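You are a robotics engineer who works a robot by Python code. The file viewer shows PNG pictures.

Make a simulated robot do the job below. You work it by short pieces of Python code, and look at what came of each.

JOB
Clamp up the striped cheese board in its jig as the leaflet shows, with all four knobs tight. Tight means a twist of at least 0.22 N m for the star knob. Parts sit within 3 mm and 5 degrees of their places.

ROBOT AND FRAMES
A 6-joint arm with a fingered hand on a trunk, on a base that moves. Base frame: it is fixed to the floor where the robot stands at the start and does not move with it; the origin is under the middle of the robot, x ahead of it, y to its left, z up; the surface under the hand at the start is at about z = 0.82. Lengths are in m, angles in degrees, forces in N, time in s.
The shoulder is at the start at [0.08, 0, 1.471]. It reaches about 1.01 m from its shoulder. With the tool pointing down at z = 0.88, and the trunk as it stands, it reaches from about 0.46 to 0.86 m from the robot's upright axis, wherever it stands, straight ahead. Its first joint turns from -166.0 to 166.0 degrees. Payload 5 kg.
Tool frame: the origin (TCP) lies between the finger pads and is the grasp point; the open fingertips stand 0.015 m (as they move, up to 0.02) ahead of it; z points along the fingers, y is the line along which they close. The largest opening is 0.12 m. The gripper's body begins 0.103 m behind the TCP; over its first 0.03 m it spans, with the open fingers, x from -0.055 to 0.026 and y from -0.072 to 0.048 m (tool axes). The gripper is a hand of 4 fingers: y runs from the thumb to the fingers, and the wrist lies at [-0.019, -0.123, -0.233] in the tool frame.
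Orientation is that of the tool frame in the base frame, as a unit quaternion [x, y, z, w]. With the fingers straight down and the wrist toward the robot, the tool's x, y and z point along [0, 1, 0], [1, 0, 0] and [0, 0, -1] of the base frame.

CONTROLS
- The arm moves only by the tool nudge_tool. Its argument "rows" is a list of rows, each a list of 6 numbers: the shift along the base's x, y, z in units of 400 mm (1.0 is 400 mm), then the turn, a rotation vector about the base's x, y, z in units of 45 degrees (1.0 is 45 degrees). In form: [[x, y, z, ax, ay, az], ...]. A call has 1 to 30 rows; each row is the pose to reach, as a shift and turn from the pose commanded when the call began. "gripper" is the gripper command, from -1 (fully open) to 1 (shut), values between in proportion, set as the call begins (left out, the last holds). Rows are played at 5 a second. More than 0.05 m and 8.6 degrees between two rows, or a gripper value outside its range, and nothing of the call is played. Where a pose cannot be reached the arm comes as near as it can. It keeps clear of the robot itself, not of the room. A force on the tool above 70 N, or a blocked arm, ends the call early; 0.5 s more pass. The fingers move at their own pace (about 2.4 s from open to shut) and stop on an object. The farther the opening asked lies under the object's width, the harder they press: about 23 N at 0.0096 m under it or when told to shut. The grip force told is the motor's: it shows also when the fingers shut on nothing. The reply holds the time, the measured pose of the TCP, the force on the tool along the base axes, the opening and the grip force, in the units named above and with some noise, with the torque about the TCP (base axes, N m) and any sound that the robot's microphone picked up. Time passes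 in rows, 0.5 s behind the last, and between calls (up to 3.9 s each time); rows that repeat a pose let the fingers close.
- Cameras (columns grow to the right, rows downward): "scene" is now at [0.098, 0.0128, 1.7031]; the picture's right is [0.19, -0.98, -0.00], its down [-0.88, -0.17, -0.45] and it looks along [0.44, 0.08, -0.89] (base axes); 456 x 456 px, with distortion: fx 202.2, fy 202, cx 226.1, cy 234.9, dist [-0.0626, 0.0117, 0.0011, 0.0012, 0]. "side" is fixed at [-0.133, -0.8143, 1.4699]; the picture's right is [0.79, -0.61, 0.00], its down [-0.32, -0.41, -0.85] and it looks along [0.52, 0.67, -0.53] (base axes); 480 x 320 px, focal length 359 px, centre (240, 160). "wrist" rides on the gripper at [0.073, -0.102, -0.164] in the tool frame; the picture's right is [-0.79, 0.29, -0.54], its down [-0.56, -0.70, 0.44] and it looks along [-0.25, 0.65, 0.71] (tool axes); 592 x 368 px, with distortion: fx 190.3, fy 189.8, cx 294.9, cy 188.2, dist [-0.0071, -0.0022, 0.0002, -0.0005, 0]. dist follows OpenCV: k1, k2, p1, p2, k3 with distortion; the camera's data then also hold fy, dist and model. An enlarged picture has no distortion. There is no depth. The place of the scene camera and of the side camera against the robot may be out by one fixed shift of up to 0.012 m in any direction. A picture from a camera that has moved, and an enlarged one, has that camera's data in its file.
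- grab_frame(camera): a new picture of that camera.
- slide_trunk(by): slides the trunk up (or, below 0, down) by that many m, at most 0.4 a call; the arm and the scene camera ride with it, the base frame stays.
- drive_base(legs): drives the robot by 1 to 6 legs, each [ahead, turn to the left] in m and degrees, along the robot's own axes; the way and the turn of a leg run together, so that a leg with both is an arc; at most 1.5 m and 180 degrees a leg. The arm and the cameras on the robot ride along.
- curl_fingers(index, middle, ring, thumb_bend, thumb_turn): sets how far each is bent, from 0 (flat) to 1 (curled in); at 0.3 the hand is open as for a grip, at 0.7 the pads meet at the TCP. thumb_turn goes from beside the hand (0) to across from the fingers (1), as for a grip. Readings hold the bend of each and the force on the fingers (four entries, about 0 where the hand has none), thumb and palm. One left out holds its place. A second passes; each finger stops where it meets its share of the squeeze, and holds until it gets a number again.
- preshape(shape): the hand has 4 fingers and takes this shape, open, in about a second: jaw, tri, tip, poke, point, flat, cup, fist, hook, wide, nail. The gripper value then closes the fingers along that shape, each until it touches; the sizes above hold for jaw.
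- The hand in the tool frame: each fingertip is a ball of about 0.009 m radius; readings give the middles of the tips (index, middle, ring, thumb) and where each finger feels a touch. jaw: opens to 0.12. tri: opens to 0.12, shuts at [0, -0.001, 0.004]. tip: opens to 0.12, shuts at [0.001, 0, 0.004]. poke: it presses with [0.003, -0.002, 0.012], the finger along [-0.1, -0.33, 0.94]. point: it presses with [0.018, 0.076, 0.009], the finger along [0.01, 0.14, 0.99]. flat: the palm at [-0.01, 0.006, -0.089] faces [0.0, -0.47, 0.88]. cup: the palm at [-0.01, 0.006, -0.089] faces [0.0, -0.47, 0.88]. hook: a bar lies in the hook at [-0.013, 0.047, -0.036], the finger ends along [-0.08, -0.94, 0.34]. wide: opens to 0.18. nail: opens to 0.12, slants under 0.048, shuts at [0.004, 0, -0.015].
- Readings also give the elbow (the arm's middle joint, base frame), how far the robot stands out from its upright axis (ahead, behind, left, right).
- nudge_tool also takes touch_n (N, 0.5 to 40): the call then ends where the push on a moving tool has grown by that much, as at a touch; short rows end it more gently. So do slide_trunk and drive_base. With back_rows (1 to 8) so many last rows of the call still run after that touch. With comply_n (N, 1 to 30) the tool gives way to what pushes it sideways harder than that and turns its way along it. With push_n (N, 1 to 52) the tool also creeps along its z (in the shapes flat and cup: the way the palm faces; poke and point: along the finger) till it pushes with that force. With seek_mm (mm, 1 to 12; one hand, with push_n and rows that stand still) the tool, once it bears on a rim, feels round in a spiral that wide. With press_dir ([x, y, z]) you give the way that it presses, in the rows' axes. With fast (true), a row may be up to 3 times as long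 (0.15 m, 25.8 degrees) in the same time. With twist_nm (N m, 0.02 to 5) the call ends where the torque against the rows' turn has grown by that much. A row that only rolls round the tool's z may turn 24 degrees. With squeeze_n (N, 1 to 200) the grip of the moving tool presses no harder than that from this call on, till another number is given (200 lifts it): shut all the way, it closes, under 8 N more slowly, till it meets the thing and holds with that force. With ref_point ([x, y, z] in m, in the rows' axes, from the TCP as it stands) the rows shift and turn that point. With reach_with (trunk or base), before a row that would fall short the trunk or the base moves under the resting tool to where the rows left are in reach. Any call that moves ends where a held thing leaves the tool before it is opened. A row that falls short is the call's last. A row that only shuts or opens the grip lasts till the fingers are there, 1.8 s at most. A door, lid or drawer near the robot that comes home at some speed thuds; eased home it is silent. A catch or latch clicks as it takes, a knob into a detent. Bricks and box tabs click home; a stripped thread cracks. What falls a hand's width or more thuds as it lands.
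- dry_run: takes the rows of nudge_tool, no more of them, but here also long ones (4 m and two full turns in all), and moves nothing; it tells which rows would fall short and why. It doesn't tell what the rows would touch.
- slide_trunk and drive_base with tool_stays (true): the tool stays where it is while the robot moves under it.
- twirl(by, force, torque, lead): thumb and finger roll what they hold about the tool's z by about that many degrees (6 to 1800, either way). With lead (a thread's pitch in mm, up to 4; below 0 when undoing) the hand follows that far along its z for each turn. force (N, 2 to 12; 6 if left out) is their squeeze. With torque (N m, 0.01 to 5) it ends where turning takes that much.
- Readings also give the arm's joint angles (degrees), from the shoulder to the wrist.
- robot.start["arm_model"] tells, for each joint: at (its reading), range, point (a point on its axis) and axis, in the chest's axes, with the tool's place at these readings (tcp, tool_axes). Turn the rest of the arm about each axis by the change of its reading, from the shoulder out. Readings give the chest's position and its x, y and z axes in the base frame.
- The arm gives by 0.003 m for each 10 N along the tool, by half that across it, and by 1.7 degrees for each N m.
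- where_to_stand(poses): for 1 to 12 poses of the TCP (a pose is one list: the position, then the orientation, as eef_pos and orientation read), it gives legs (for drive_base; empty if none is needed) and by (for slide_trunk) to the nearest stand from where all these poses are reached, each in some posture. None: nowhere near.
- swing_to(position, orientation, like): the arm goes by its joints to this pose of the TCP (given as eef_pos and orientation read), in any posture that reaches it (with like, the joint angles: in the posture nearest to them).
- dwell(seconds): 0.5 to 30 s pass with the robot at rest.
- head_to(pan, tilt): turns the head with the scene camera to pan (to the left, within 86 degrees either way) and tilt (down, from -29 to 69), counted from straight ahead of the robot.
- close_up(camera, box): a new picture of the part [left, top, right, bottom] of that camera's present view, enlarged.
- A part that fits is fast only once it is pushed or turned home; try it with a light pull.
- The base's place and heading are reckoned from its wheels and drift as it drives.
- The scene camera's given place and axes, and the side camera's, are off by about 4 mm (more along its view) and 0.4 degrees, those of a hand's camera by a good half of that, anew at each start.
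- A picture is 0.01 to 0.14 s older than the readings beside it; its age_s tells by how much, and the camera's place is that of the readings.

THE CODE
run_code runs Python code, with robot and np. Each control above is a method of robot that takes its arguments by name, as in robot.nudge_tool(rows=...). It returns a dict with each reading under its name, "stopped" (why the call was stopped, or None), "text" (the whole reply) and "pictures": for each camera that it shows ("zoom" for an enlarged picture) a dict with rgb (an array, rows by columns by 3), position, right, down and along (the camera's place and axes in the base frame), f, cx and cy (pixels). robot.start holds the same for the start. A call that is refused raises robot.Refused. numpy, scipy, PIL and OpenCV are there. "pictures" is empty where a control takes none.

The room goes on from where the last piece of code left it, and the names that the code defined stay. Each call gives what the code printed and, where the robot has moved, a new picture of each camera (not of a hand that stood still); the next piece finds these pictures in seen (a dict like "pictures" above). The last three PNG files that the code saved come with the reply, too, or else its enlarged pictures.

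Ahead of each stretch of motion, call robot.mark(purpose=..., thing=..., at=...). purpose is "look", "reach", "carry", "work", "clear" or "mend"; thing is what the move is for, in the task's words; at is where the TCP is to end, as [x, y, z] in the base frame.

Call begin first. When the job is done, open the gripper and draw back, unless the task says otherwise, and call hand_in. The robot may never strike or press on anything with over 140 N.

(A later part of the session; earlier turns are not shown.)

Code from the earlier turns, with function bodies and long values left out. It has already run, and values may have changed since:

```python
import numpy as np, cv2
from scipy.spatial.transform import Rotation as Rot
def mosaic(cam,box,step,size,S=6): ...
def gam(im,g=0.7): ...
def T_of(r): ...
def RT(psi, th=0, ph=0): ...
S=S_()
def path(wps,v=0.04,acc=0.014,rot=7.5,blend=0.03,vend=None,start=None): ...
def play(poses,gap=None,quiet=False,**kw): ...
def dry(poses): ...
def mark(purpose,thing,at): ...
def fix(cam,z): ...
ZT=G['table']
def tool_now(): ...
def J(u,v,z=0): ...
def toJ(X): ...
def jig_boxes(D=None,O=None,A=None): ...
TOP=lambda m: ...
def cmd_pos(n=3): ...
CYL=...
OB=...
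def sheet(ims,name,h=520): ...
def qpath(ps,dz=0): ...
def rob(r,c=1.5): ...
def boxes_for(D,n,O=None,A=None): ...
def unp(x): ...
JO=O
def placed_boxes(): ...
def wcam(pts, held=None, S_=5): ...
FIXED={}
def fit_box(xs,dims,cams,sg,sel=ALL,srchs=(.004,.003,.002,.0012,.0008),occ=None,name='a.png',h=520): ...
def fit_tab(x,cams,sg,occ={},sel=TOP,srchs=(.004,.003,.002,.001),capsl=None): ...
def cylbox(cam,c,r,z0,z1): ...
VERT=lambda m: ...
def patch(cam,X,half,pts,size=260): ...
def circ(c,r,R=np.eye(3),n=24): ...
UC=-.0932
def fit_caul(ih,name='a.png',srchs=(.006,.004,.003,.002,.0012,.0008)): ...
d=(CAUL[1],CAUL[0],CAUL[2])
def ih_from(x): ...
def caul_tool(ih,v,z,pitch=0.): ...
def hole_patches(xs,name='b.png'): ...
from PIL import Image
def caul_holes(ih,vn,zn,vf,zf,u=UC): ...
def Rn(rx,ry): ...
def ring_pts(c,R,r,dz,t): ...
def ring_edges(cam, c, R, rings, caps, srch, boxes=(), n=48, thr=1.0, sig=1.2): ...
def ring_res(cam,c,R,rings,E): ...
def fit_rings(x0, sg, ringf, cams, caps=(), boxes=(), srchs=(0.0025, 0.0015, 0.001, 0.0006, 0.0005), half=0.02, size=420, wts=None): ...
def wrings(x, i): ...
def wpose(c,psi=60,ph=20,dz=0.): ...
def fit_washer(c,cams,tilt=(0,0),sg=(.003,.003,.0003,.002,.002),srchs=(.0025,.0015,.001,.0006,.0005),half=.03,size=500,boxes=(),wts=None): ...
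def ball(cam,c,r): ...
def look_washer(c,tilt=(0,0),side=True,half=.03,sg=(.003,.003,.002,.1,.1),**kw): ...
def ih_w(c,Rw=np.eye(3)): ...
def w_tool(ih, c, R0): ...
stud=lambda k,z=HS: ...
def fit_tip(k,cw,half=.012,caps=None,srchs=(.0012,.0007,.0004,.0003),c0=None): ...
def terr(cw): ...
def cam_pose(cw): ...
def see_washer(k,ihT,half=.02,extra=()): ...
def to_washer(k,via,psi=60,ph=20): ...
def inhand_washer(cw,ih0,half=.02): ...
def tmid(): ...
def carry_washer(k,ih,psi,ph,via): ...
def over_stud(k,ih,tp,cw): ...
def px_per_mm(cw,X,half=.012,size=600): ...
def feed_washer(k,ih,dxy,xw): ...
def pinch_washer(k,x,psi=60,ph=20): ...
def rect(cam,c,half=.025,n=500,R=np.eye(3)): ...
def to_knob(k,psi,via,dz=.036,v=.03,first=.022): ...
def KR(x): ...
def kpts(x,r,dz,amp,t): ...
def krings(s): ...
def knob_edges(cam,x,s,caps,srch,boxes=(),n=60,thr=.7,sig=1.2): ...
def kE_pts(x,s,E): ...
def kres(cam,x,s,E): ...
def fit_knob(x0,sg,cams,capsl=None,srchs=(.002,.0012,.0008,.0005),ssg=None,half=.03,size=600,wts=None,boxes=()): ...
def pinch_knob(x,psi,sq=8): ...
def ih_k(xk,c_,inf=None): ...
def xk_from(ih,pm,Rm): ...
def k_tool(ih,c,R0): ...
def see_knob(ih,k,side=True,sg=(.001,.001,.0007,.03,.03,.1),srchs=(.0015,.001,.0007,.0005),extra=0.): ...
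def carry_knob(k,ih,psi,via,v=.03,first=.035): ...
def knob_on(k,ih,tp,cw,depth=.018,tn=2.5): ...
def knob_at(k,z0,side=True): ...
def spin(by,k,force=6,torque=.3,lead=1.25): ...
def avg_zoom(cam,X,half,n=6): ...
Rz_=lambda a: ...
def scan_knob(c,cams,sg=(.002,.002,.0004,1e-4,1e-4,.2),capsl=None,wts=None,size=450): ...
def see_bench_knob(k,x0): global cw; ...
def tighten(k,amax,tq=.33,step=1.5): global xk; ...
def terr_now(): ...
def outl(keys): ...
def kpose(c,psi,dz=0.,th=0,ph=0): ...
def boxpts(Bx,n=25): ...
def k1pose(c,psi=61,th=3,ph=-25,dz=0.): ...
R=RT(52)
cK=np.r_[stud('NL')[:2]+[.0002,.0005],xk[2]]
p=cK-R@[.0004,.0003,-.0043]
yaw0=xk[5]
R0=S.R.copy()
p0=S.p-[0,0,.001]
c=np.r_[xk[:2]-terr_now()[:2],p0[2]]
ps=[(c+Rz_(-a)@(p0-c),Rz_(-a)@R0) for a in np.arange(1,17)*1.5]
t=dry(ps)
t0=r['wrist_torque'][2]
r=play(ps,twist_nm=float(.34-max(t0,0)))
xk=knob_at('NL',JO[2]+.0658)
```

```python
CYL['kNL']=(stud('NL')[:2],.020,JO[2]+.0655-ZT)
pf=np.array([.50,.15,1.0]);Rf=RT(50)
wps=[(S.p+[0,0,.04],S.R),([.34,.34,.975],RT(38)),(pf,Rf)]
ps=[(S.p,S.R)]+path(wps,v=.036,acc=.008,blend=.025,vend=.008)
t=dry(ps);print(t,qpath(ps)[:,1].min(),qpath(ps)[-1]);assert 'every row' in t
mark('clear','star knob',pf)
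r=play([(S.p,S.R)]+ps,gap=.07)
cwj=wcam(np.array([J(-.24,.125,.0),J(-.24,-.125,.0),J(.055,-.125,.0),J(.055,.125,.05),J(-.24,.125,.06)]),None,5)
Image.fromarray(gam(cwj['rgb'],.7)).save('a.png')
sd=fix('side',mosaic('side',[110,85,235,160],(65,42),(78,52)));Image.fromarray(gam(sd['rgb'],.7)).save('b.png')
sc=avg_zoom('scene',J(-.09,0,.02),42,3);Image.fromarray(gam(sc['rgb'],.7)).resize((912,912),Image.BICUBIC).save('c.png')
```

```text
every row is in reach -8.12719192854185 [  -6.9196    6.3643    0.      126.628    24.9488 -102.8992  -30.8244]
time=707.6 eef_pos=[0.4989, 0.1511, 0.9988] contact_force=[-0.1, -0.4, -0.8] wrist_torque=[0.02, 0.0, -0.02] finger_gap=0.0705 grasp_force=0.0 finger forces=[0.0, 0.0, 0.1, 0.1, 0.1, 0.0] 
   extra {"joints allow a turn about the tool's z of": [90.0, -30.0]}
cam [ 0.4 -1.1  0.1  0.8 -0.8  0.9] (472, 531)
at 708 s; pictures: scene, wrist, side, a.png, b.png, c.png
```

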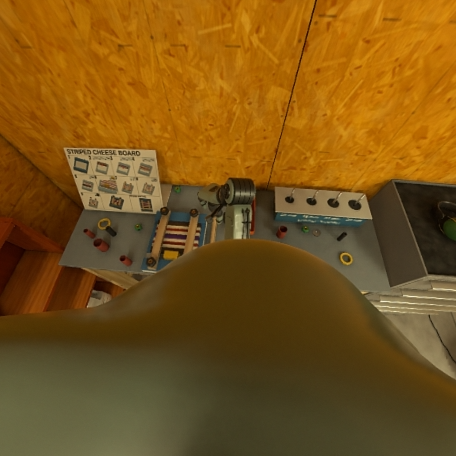

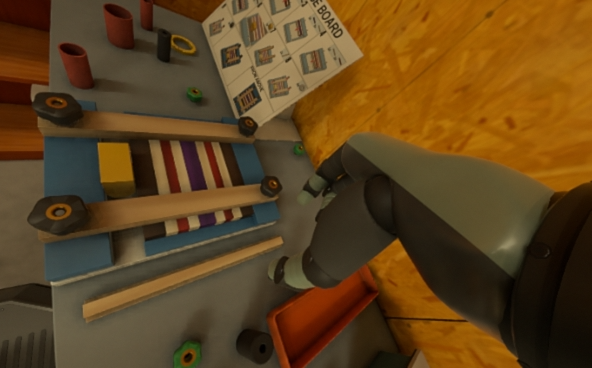

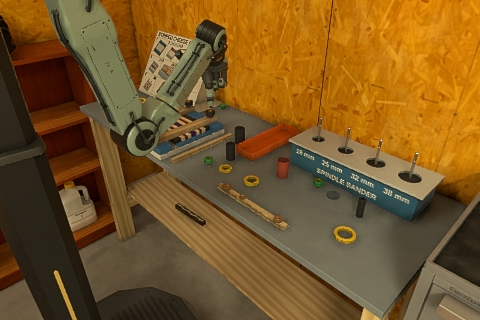

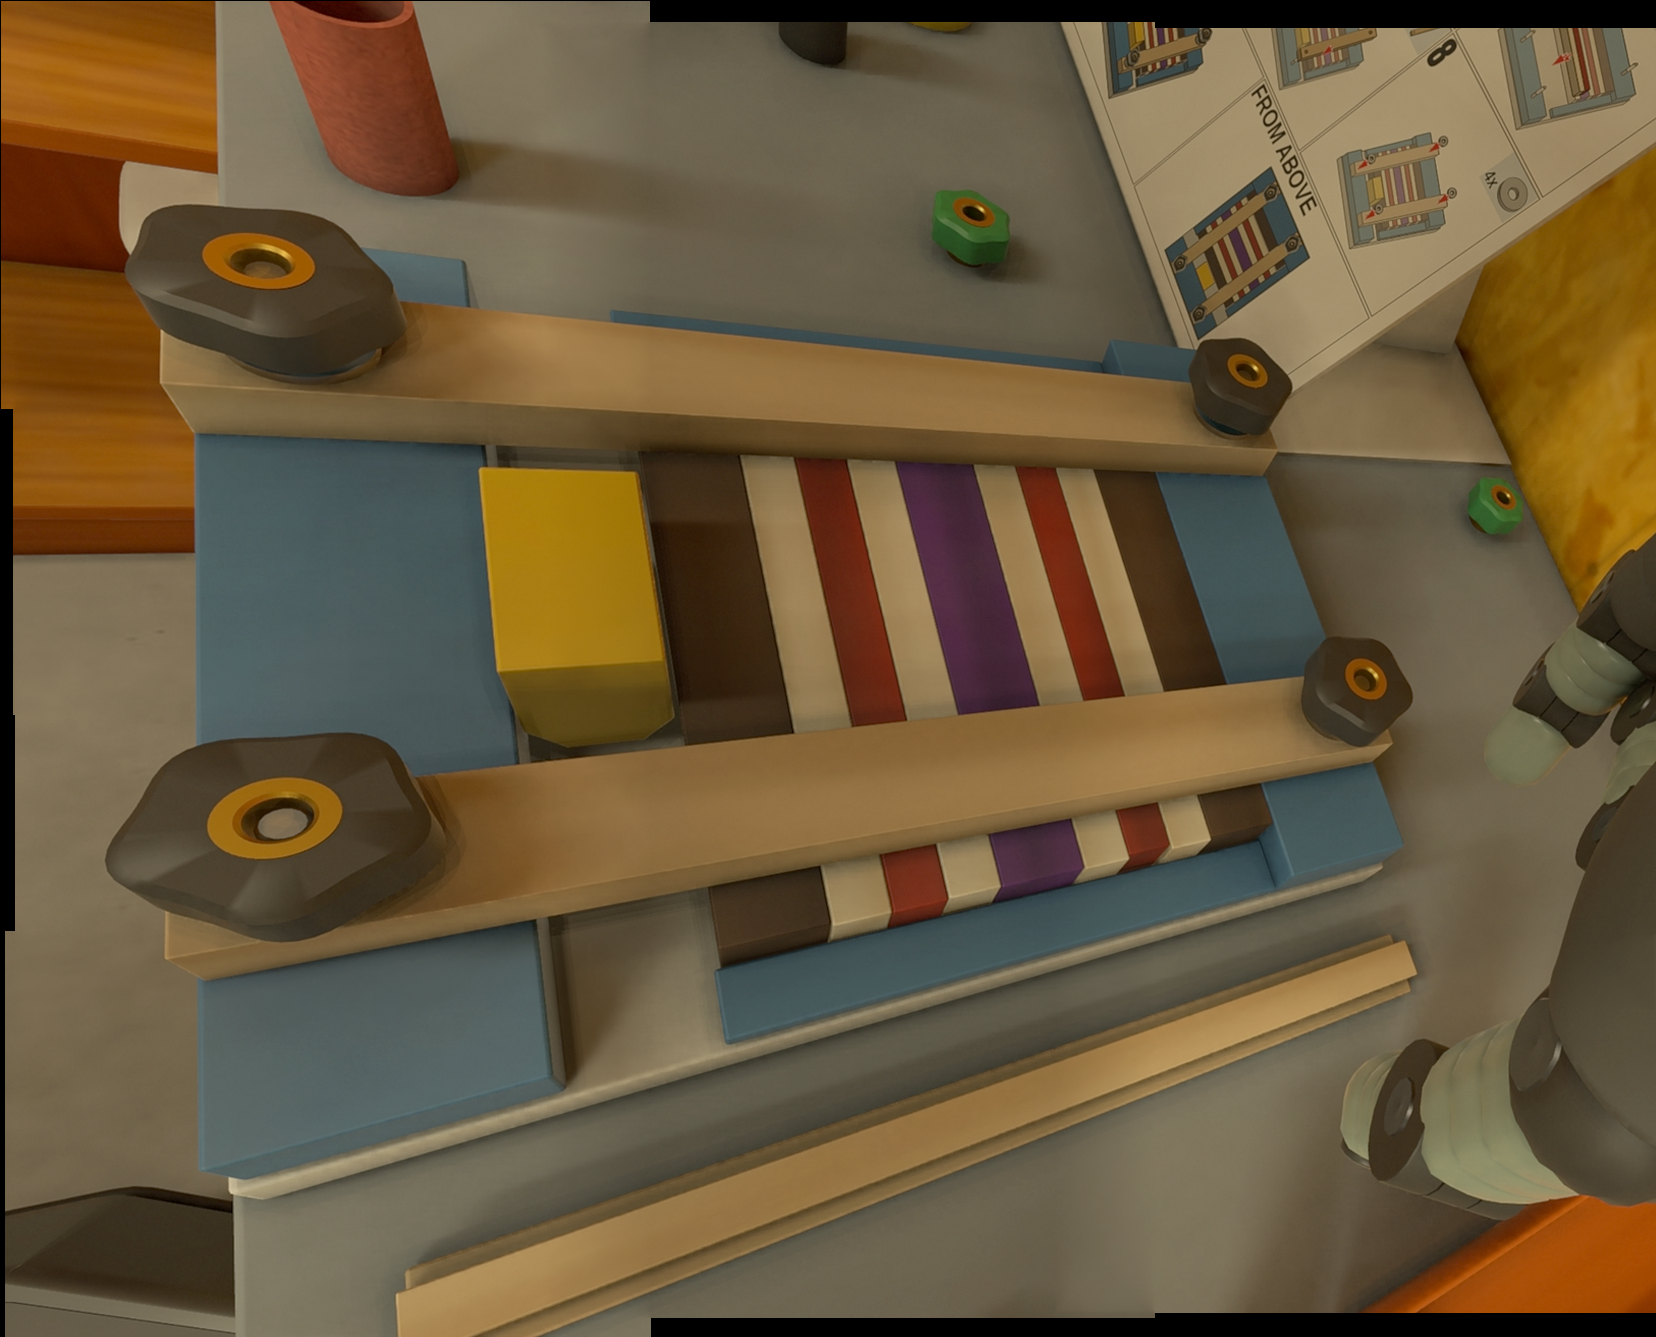

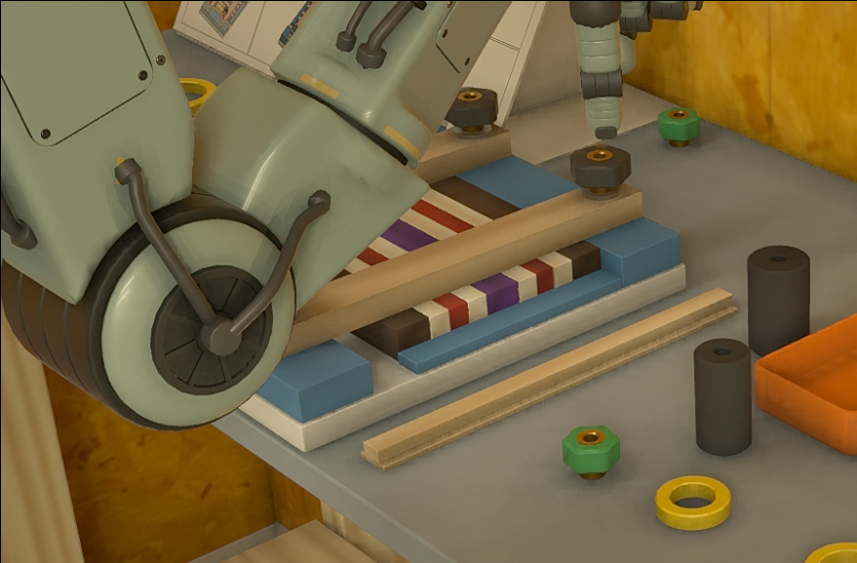

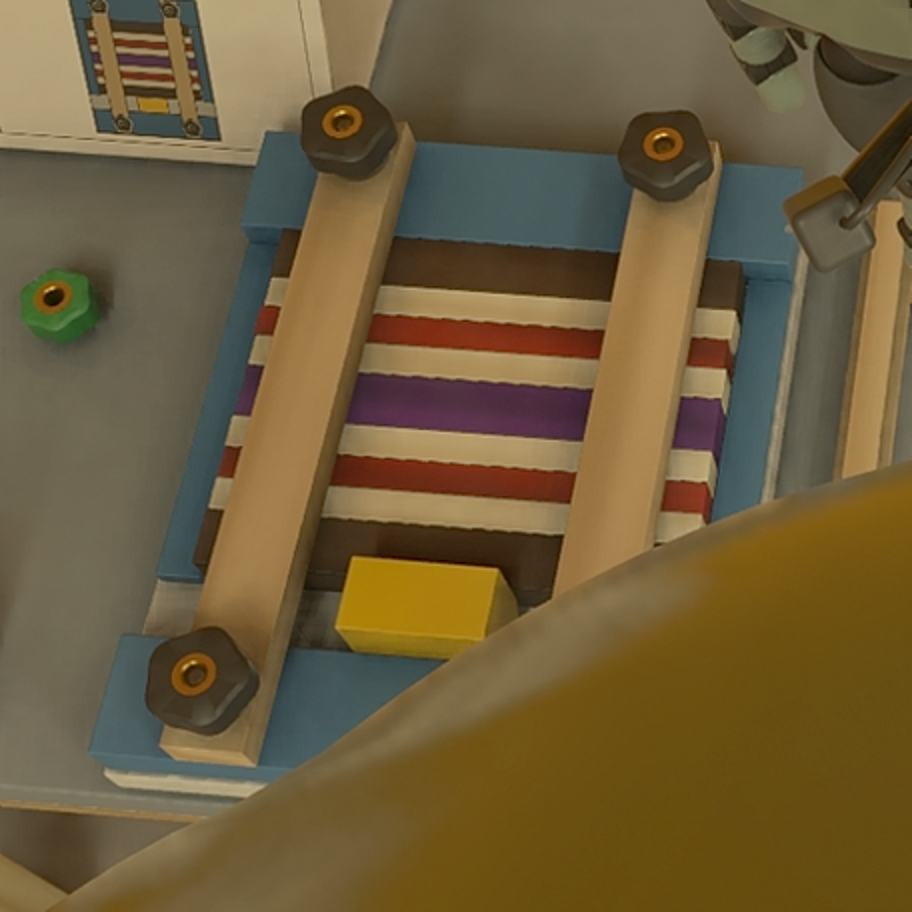

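```python
y0={'FR':50.3,'NR':-15.6,'FL':-.8,'NL':-4.7}
for k in y0:
    x,ims,inf=fit_knob(np.r_[stud(k,.0655),0,0,np.radians(y0[k])],[.0006,.0006,.002,.02,.02,.1],[cwj],capsl=[[]],srchs=(.0018,.001,.0007,.0005))
    print(k,(toJ(x[:3])*1000).round(1),'tilt',np.degrees(x[3:5]).round(1),'yaw change',round(np.degrees(x[5])-y0[k],1),inf)
occ=dict(jig_boxes(),**placed_boxes())
kb={k:(stud(k,.056),np.eye(3),[.02,.02,.012]) for k in y0}
for n_,x0,dm in(('caulL',[UC,.0682,.0225,0,0,0],d),('caulR',[UC,-.0678,.0225,0,0,0],d),('wedge',[-.1708,0,0,0,0,0],(.0295,.058,.045))):
    o=dict(occ,**kb,**{k:v for k,v in FIXED.items() if k!=n_});print(n_,end=' ')
    if n_=='wedge': dm=(.0245,.058,.045)
    fit_box(x0,dm,[cwj],[.002,.002,.0005,.02,.005,.005],sel=TOP,srchs=(.003,.002,.001),occ=o,name='t.png')
s0=robot.start['pictures']['side']['rgb'];s1=robot.grab_frame(camera='side')['pictures']['side']['rgb']
sheet([Image.fromarray(s0),Image.fromarray(s1)],'a.png',640)
z=mosaic('scene',[55,140,170,225],(40,40),(48,48),S=7) if False else avg_zoom('scene',OB['leaflet'][0],50,4)
Image.fromarray(gam(z['rgb'],.7)).resize((1200,1200),Image.BICUBIC).save('b.png')
sc_=fix('scene',robot.grab_frame(camera='scene')['pictures']['scene'])
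keys=[k for k in CYL if k.startswith(('slv','drum','g','ring'))]
zl=avg_zoom('scene',[.4,.62,.84],48,2);zr=avg_zoom('side',[.52,-.2,.84],95,2)
sheet([patch(zl,[.4,.62,.84],.2,outl(keys),700),patch(zr,[.52,-.15,.84],.3,outl(keys),1000)],'c.png',900)
```

```text
FR [ 29.3 -68.1  66.2] tilt [-0.2  0.2] yaw change 1.2 [(115, 117)]
NR [-214.8  -67.8   65.3] tilt [0. 0.] yaw change 0.3 [(110, 111)]
FL [29.4 68.  65.8] tilt [-0.4 -0. ] yaw change 0.6 [(114, 115)]
NL [-214.7   68.1   65.5] tilt [-0.3 -0. ] yaw change 0.8 [(114, 122)]
caulL u,v,z [-93.2  68.9  22.4] yaw,pitch,roll [-0.31 -0.16  0.01] [(221, 229)]
caulR u,v,z [-93.2 -67.4  22.4] yaw,pitch,roll [-0.37 -0.1  -0.02] [(212, 212)]
wedge u,v,z [-168.4   -0.6   -0.1] yaw,pitch,roll [ 0.46 -0.12  0.09] [(52, 53)]
at 708 s; pictures: a.png, b.png, c.png
```

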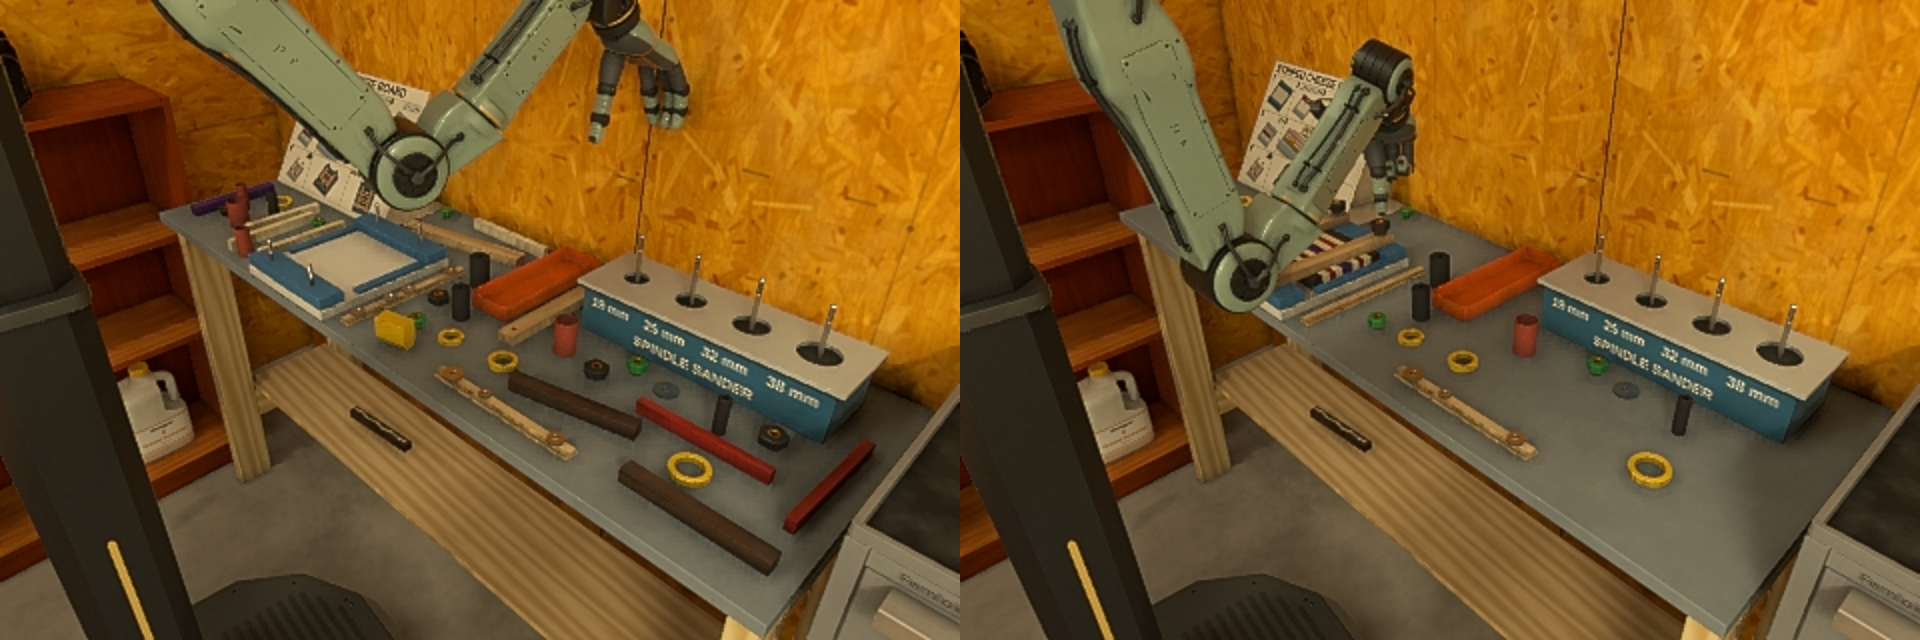

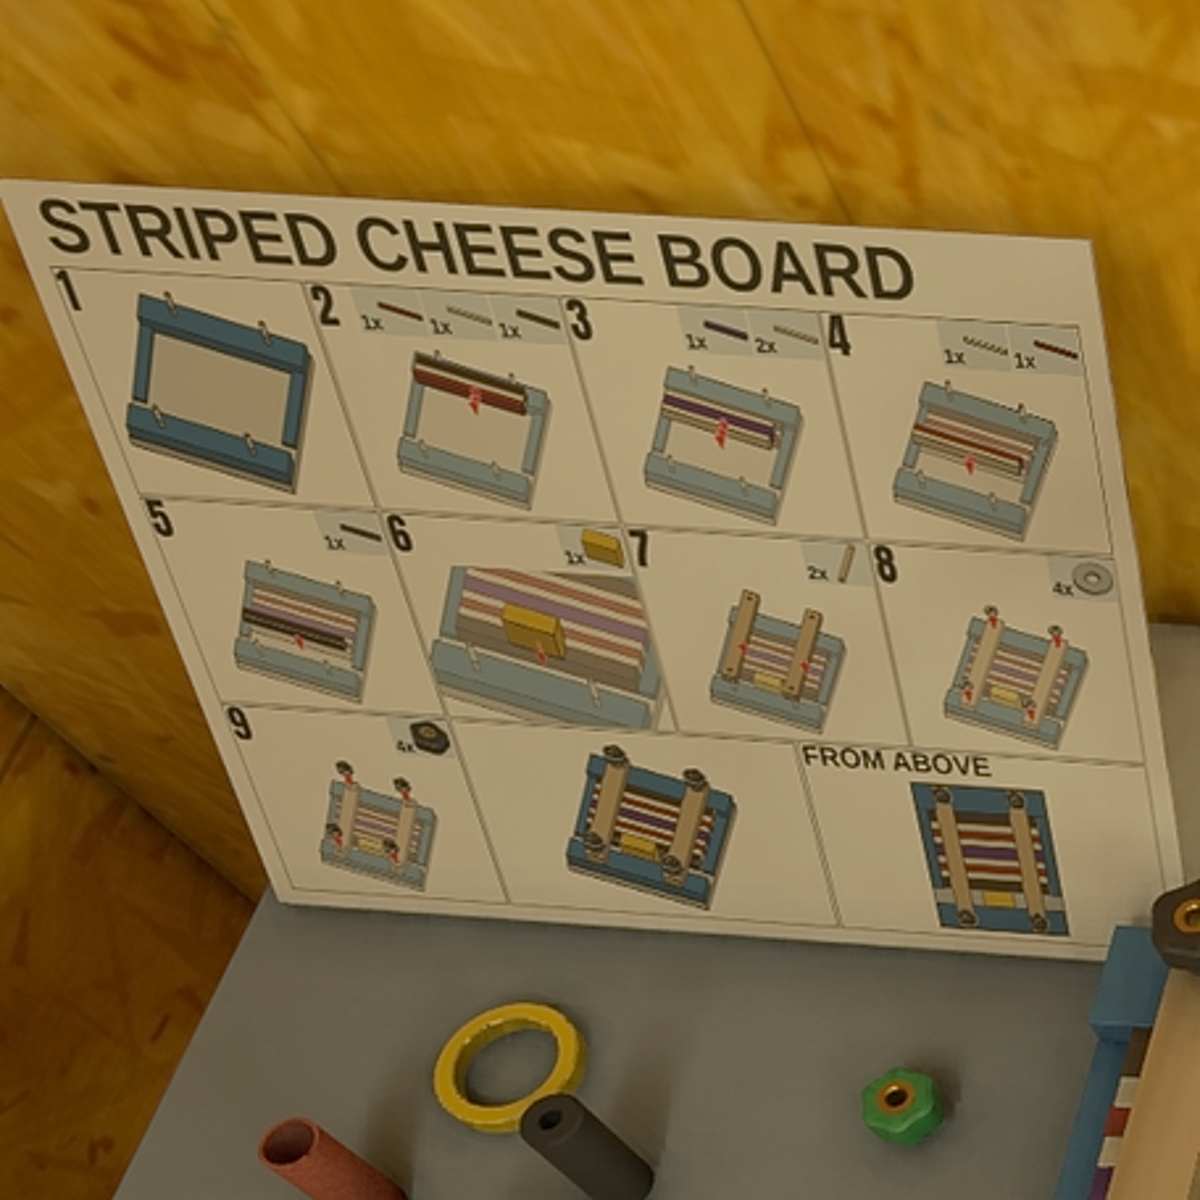

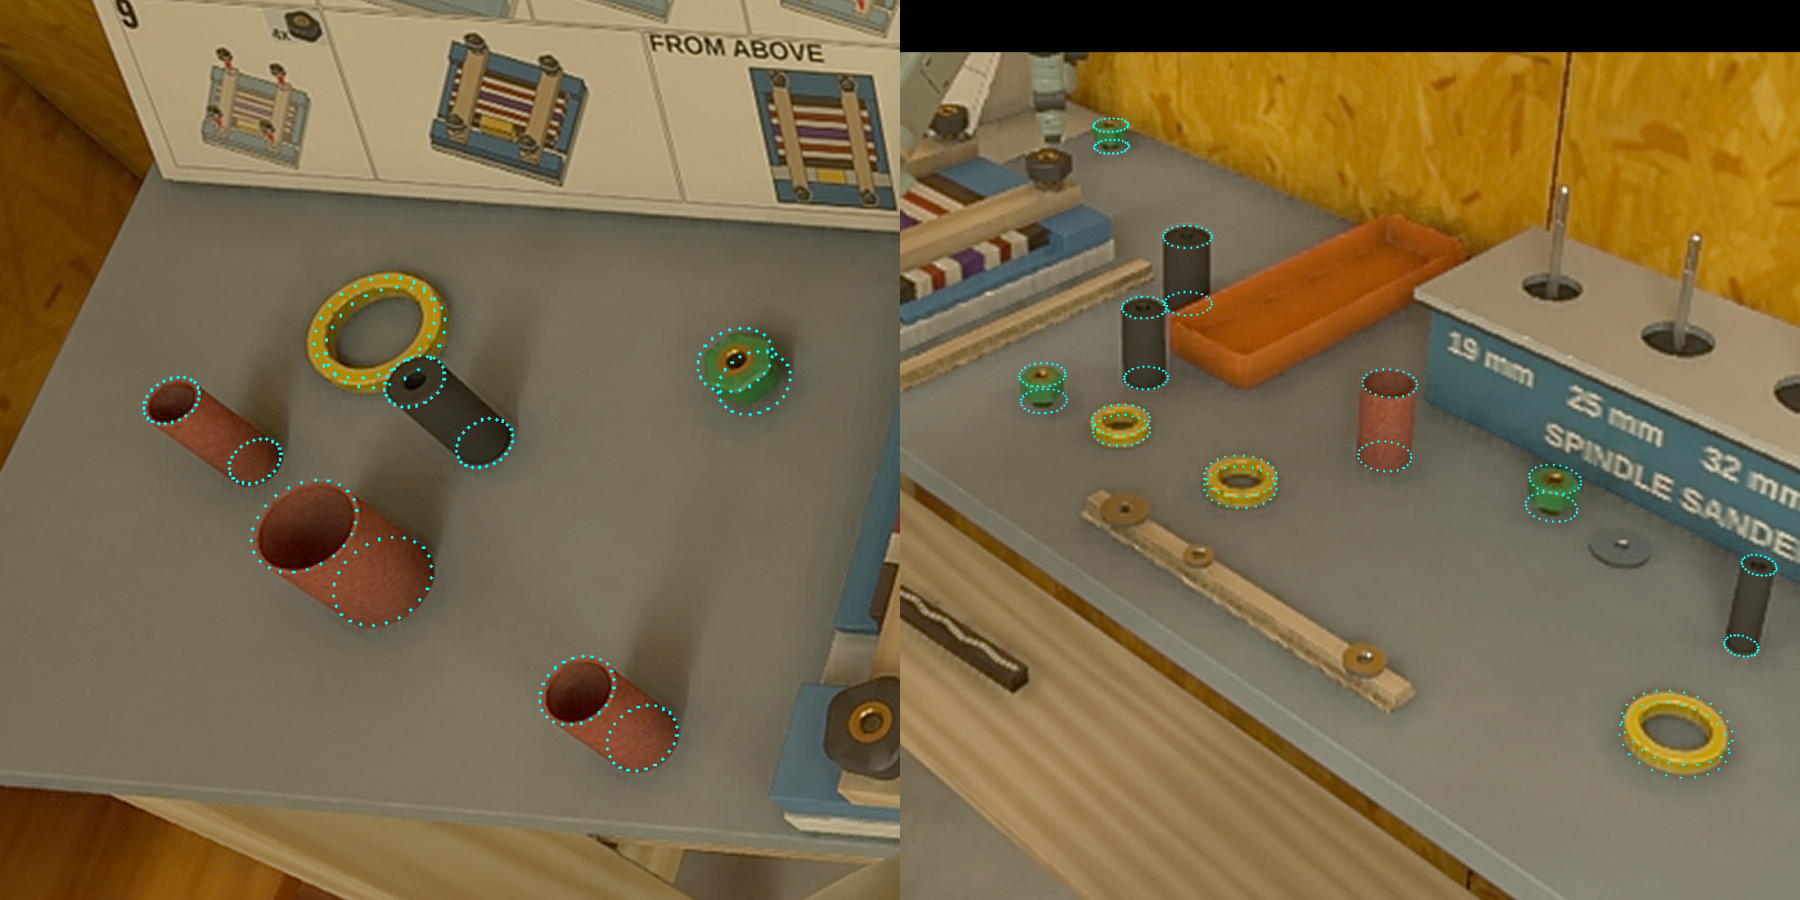

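Request:
hand_in()

```text
Handed in.
```

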